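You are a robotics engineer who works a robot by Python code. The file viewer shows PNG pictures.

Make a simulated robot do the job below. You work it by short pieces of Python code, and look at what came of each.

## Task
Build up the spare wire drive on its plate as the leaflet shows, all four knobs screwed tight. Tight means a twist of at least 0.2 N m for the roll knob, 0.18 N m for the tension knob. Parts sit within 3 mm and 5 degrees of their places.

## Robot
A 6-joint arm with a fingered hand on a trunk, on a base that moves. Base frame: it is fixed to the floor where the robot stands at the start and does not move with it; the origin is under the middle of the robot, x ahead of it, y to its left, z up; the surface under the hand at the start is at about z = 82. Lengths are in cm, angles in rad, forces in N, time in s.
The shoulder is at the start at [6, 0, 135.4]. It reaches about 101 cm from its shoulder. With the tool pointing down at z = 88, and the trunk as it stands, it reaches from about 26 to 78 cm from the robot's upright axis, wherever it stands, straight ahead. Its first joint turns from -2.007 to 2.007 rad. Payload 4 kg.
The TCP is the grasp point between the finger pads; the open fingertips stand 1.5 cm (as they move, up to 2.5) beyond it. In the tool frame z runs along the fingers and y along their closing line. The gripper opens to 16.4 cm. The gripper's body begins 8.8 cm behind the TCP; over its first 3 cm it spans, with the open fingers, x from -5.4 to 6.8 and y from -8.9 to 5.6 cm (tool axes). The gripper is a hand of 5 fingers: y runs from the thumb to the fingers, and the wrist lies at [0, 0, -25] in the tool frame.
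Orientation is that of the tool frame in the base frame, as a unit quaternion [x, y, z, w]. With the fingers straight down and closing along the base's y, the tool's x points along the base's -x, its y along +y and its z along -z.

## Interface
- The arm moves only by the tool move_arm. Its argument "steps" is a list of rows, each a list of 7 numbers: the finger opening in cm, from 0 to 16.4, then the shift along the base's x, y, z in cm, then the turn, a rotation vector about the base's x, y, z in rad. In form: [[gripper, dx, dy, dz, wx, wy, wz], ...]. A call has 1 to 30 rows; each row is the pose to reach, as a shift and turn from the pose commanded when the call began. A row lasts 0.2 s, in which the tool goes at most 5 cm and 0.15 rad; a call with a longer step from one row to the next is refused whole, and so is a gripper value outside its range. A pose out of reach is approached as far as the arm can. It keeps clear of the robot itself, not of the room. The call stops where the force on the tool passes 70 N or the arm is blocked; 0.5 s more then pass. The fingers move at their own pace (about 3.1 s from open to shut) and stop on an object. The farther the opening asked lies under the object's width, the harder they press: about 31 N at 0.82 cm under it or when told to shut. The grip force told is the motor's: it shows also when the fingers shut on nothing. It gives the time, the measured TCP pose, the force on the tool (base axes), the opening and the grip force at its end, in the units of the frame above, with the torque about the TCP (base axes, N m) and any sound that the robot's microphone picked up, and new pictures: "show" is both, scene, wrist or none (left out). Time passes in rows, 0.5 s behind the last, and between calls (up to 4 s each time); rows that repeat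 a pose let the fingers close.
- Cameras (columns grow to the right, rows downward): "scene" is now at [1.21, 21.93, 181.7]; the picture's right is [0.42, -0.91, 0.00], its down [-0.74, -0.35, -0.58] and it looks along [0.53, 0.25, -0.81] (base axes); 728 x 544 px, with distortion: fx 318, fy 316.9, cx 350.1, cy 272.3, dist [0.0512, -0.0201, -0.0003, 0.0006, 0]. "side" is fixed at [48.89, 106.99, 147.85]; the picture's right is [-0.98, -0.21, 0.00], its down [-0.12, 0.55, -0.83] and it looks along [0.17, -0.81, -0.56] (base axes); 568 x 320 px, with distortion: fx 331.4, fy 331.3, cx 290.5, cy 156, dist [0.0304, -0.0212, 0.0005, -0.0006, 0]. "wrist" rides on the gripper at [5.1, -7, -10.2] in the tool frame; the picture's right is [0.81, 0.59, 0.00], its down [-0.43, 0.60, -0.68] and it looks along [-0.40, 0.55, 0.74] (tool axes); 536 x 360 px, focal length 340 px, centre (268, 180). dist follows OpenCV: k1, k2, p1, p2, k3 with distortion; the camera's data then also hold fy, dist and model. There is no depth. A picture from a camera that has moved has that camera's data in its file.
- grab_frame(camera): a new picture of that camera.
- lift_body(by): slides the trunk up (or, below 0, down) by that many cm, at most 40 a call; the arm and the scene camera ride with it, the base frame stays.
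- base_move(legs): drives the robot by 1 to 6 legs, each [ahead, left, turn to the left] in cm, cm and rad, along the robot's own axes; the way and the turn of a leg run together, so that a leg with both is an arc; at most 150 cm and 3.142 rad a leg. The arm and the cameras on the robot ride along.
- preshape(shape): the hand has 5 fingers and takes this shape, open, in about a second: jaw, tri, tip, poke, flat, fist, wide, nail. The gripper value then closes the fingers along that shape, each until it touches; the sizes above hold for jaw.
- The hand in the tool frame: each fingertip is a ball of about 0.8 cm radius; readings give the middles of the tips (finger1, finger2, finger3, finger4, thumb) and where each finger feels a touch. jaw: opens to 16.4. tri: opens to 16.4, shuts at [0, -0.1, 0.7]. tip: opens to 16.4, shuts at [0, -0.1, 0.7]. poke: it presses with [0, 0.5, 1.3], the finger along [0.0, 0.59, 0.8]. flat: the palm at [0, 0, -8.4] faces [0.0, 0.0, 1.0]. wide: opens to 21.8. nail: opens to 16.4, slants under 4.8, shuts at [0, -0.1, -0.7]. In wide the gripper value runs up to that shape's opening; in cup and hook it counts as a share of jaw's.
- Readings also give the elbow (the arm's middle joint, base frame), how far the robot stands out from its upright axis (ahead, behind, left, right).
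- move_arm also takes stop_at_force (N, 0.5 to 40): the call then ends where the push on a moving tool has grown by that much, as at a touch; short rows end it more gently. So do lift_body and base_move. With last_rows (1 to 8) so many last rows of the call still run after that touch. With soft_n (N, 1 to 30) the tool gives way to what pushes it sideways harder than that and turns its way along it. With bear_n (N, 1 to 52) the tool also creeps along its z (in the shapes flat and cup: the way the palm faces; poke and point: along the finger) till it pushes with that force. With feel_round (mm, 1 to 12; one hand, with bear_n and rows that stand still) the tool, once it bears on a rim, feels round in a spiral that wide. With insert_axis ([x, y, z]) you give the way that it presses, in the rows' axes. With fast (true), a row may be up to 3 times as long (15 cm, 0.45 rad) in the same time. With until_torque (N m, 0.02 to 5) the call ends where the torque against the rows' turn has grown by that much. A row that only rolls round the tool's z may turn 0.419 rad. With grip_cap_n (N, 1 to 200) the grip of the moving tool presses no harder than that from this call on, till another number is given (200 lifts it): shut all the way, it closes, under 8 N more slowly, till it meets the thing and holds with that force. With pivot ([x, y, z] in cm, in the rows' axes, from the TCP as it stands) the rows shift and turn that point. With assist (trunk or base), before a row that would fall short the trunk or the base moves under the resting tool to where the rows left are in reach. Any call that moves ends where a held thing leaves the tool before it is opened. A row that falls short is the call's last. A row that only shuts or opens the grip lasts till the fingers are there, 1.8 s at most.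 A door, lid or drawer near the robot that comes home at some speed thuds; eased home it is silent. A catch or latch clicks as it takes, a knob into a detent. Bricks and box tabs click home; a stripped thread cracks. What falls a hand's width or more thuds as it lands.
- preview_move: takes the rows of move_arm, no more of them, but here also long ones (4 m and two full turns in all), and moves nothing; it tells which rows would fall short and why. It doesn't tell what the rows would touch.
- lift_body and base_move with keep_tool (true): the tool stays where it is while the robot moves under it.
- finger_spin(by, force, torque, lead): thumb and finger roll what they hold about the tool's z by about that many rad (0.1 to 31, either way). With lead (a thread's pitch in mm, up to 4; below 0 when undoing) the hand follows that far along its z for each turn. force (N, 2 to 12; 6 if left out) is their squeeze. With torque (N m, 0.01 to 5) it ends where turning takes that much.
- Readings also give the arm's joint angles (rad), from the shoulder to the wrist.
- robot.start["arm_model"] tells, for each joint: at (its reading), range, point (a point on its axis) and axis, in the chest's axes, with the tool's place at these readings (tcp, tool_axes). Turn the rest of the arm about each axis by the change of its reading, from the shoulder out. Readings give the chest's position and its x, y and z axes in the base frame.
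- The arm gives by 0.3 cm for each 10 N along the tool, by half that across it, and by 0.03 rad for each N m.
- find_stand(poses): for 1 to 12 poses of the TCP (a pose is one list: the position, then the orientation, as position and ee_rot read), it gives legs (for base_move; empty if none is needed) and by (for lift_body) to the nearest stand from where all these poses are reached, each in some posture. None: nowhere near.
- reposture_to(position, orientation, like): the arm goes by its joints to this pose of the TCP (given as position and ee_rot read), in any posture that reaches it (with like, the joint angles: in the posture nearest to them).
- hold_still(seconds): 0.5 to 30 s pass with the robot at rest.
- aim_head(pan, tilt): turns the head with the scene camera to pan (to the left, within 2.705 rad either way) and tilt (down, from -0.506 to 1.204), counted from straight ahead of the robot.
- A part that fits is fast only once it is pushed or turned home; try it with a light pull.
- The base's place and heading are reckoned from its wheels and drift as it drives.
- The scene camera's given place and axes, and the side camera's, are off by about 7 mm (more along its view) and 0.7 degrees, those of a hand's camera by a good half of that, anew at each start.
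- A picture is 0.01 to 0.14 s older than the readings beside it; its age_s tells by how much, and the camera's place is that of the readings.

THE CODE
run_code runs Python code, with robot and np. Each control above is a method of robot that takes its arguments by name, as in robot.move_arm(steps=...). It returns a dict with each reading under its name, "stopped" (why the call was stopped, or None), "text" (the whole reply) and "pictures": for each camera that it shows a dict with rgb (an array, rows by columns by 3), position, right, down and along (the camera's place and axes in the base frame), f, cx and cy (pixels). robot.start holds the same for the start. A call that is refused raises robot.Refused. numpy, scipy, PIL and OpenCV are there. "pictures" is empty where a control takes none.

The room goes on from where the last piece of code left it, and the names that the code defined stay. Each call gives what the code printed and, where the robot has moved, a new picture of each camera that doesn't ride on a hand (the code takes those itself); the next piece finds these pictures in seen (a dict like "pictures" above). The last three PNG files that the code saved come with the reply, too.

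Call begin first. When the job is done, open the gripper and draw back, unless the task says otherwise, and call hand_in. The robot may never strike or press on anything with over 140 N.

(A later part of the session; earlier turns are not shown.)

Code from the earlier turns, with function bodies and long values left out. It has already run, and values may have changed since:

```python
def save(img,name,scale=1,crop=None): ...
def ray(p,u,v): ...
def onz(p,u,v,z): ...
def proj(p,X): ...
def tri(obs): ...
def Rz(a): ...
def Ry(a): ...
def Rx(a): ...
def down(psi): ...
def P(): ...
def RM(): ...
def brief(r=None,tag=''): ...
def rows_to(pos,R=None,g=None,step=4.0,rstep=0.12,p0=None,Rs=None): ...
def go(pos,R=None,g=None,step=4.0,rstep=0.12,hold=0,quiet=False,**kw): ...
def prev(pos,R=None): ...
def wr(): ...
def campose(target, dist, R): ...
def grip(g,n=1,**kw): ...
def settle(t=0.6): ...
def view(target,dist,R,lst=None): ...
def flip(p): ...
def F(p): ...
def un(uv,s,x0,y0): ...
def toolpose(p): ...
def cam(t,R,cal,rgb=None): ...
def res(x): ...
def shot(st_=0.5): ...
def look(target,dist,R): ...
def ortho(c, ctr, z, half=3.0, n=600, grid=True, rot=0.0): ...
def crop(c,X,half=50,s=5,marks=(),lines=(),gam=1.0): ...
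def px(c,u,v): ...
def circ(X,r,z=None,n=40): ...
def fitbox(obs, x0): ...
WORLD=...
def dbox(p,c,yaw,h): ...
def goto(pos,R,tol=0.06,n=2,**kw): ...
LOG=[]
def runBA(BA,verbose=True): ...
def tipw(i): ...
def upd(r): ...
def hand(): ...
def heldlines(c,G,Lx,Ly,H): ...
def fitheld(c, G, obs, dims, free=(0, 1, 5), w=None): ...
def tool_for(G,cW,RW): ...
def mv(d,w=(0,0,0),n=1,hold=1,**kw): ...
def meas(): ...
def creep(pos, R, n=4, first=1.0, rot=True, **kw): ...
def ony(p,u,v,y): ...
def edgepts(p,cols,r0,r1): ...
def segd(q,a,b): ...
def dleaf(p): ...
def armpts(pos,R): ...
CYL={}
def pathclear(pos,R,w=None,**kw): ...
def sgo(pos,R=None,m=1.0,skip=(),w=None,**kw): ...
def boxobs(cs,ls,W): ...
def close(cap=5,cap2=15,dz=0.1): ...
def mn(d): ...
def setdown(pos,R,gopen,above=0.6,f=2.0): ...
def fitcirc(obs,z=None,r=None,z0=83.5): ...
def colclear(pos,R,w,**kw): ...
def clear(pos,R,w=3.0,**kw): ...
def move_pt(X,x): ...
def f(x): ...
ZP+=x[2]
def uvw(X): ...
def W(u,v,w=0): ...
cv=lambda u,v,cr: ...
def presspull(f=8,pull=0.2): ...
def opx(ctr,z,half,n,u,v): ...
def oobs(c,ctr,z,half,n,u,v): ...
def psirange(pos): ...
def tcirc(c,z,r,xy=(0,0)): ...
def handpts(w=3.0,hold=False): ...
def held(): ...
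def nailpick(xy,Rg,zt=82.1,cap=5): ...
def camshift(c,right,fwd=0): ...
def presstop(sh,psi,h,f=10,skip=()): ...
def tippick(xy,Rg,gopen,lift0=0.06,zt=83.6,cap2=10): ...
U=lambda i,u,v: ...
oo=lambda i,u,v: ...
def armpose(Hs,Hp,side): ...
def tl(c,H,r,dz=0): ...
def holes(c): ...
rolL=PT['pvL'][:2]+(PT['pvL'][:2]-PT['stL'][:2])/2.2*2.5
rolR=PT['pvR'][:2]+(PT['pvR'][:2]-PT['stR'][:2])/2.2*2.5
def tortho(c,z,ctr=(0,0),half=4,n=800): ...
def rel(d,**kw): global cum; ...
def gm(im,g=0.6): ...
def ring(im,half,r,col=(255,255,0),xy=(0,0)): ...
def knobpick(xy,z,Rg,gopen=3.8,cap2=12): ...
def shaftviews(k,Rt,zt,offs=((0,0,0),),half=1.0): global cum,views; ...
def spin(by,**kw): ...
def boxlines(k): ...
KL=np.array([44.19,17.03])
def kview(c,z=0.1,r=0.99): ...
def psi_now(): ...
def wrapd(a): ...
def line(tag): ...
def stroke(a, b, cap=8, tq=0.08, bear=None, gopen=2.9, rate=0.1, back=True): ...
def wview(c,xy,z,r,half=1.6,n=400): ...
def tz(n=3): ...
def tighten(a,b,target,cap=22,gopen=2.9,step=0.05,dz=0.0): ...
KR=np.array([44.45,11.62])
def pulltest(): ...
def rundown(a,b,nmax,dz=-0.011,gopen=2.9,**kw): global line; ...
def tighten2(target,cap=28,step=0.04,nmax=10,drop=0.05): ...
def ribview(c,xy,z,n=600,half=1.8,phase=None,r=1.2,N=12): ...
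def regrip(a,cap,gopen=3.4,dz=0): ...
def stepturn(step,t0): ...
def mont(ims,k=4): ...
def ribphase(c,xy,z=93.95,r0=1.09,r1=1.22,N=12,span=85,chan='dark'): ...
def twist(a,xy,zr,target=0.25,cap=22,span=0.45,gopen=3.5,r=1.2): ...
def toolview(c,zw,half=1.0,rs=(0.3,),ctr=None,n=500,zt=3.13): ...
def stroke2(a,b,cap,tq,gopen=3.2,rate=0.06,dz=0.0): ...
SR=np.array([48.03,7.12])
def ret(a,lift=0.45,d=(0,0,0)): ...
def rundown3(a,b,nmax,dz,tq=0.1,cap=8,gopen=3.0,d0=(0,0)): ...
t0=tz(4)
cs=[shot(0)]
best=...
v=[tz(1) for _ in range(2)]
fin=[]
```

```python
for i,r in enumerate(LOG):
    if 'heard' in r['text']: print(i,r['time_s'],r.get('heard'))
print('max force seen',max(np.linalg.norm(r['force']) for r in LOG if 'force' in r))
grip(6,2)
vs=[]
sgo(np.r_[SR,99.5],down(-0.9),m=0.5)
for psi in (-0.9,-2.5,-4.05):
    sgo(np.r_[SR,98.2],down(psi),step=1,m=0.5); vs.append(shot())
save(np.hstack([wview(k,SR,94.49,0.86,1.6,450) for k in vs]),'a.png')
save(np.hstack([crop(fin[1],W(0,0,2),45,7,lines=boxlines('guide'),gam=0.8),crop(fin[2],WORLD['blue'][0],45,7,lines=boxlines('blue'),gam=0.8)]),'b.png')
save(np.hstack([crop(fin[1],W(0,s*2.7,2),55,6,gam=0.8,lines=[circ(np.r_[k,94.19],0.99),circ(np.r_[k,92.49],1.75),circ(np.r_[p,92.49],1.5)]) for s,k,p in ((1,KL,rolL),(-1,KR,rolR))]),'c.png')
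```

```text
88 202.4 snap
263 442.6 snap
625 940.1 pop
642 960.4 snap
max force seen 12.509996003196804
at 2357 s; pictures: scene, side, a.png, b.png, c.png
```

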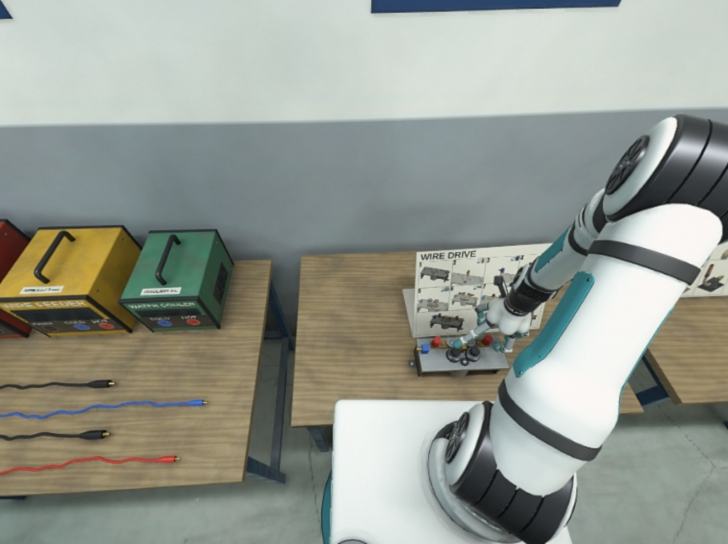

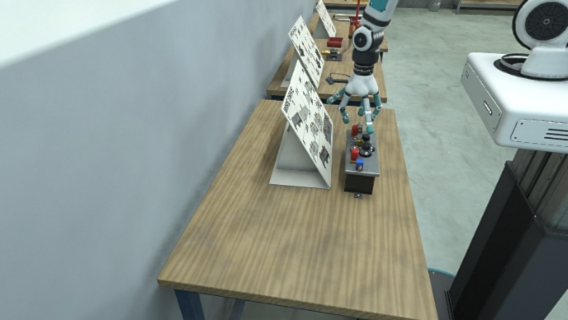

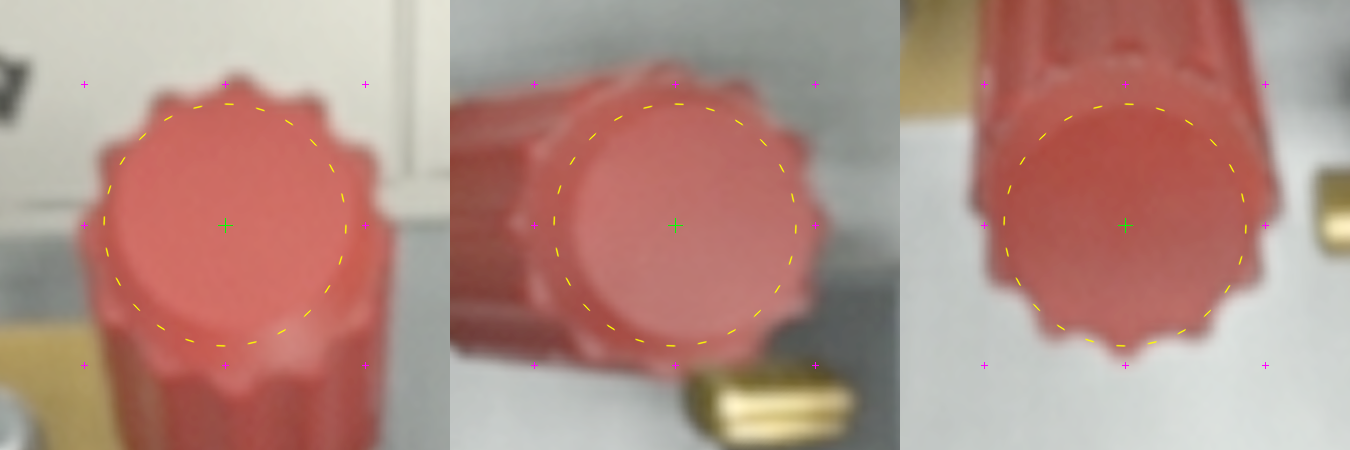

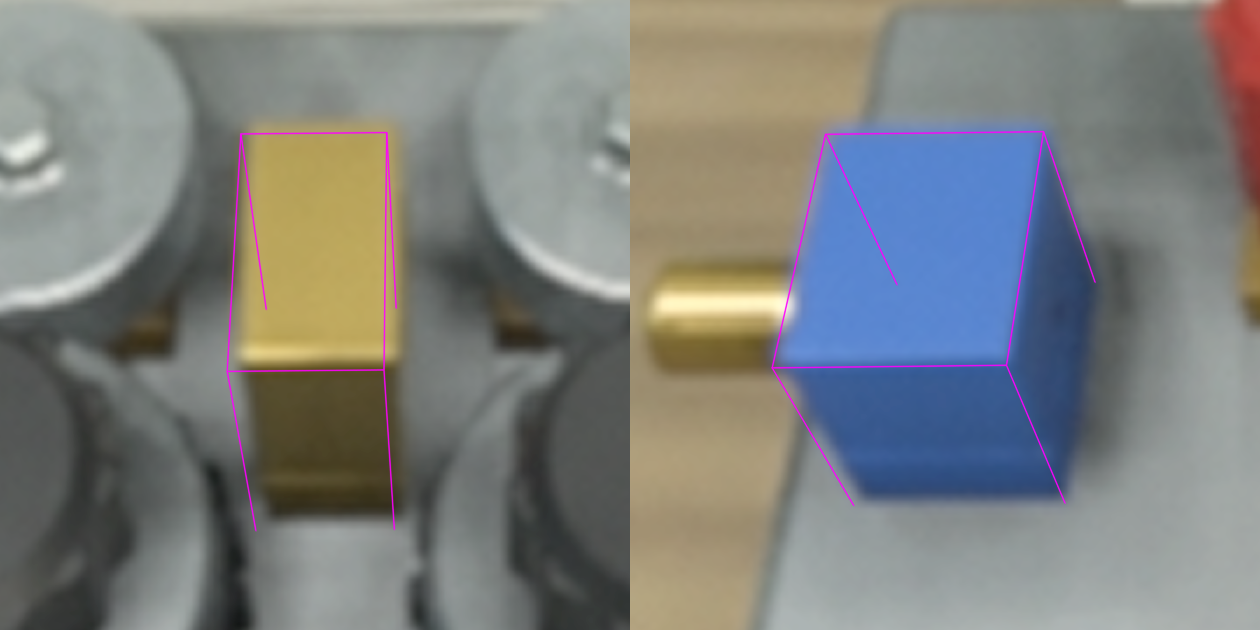

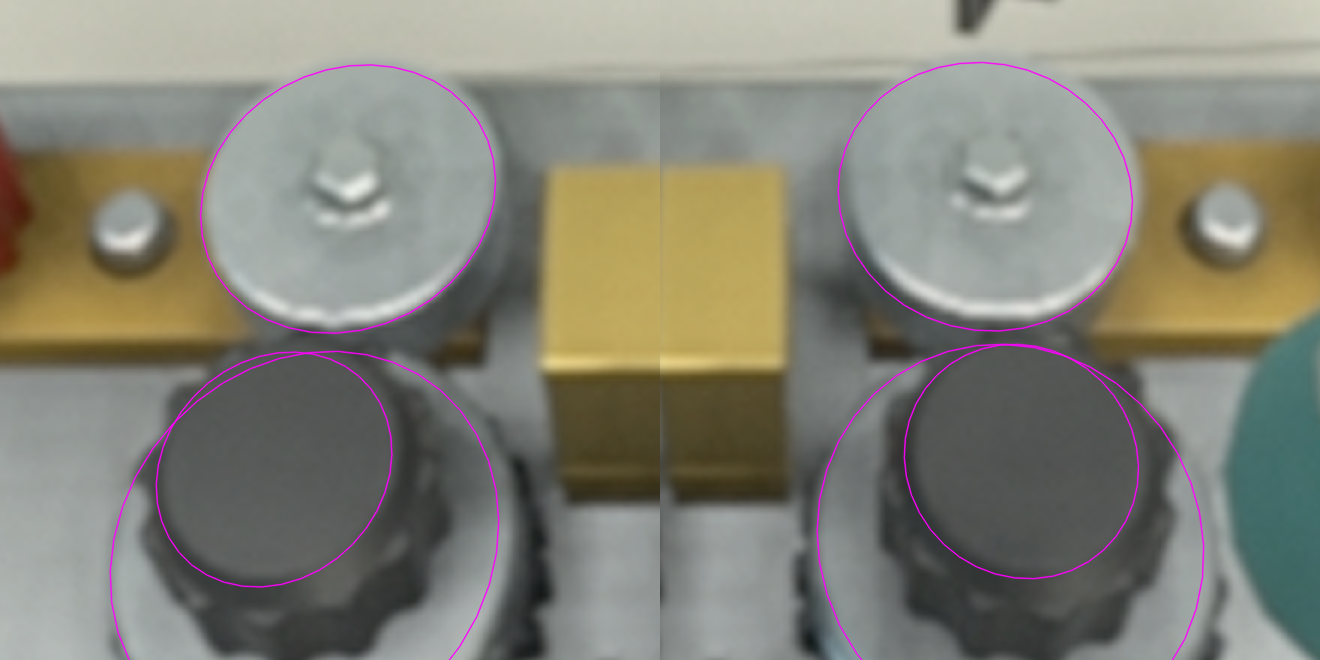

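```python
sgo(np.array([46,10,104.]),down(-3.0),m=0.5)
sgo(np.array([46,30,108.]),down(-2.0))
sgo(np.array([48,52,110.]),down(-1.0))
grip(16.4,10); brief(); hand()
s=robot.grab_frame(camera='scene'); sp=s['pictures']['scene'] if 'pictures' in s and s['pictures'] else s
save(sp['rgb'][235:395,395:575],'a.png',6)
```

```text
t 2368.1 pos [48.1, 52.15, 110.13] ypr [-1.002  0.003  0.001] F [-0.1, 0.3, 0.5] T [0.03, -0.03, 0.05] w 16.4 gf 0.0 stop None
   tips [[11.31, -3.59, -1.14], [5.29, 7.31, 0.68], [-5.28, 7.3, 0.64], [-11.28, -3.65, -1.05], [-0.01, -8.98, 0.7]] touch None w 16.4 gf 0.0 meanF [0.0, 0.01, 0.0]
at 2368 s; pictures: scene, side, a.png
```

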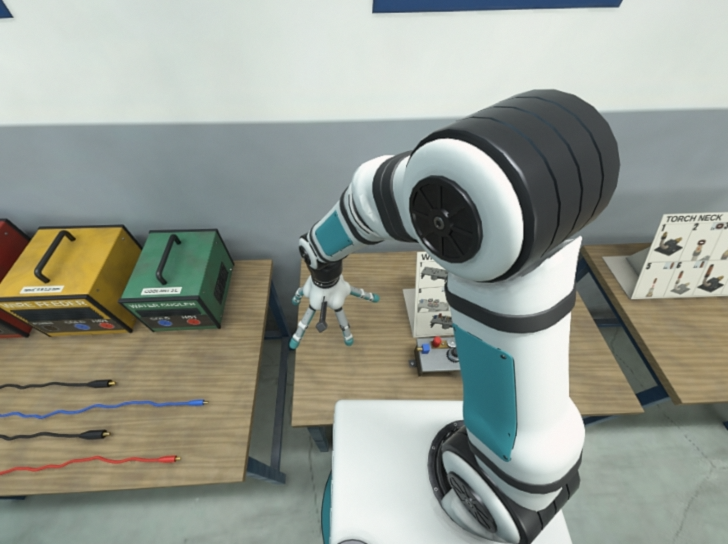

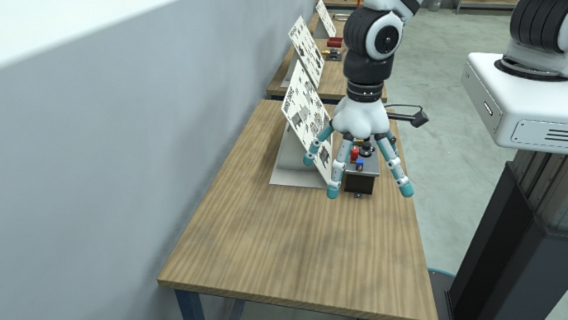

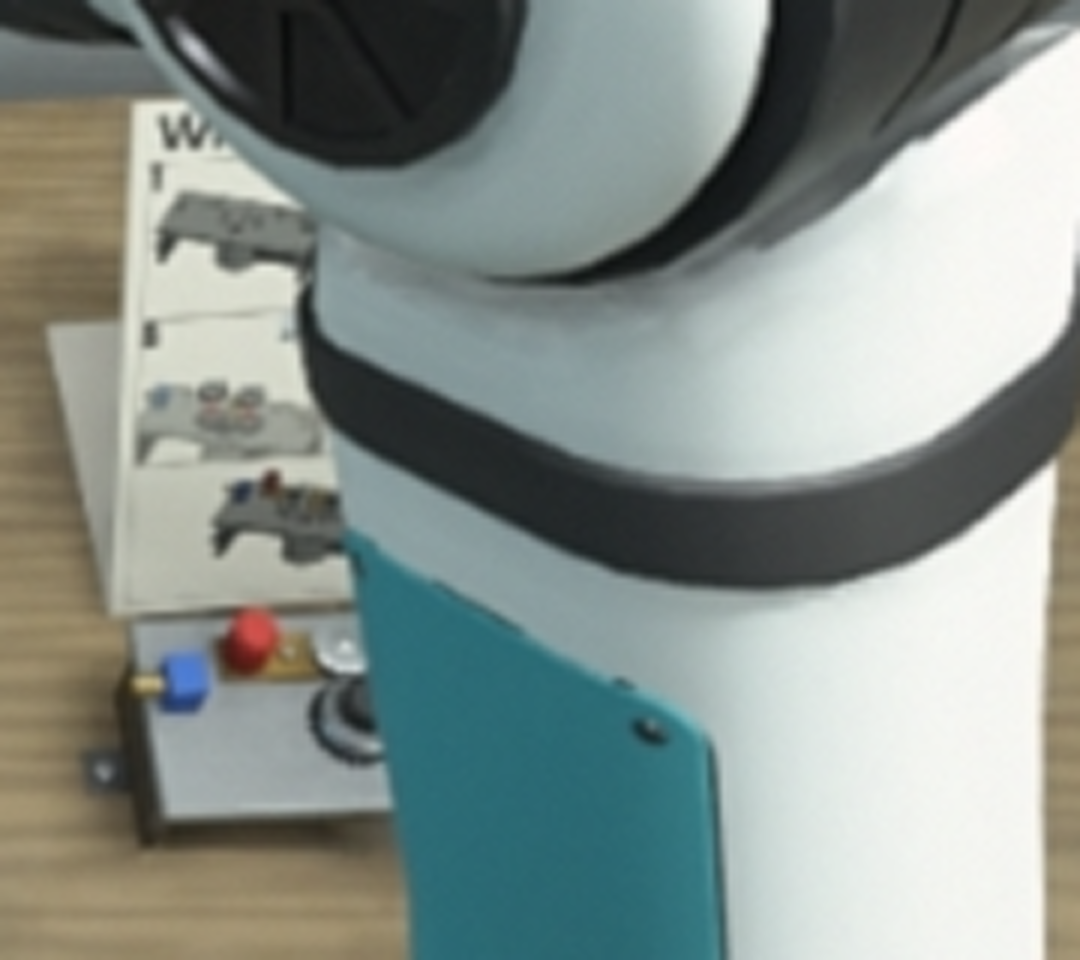

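Request:
hand_in()

```text
Handed in.
```

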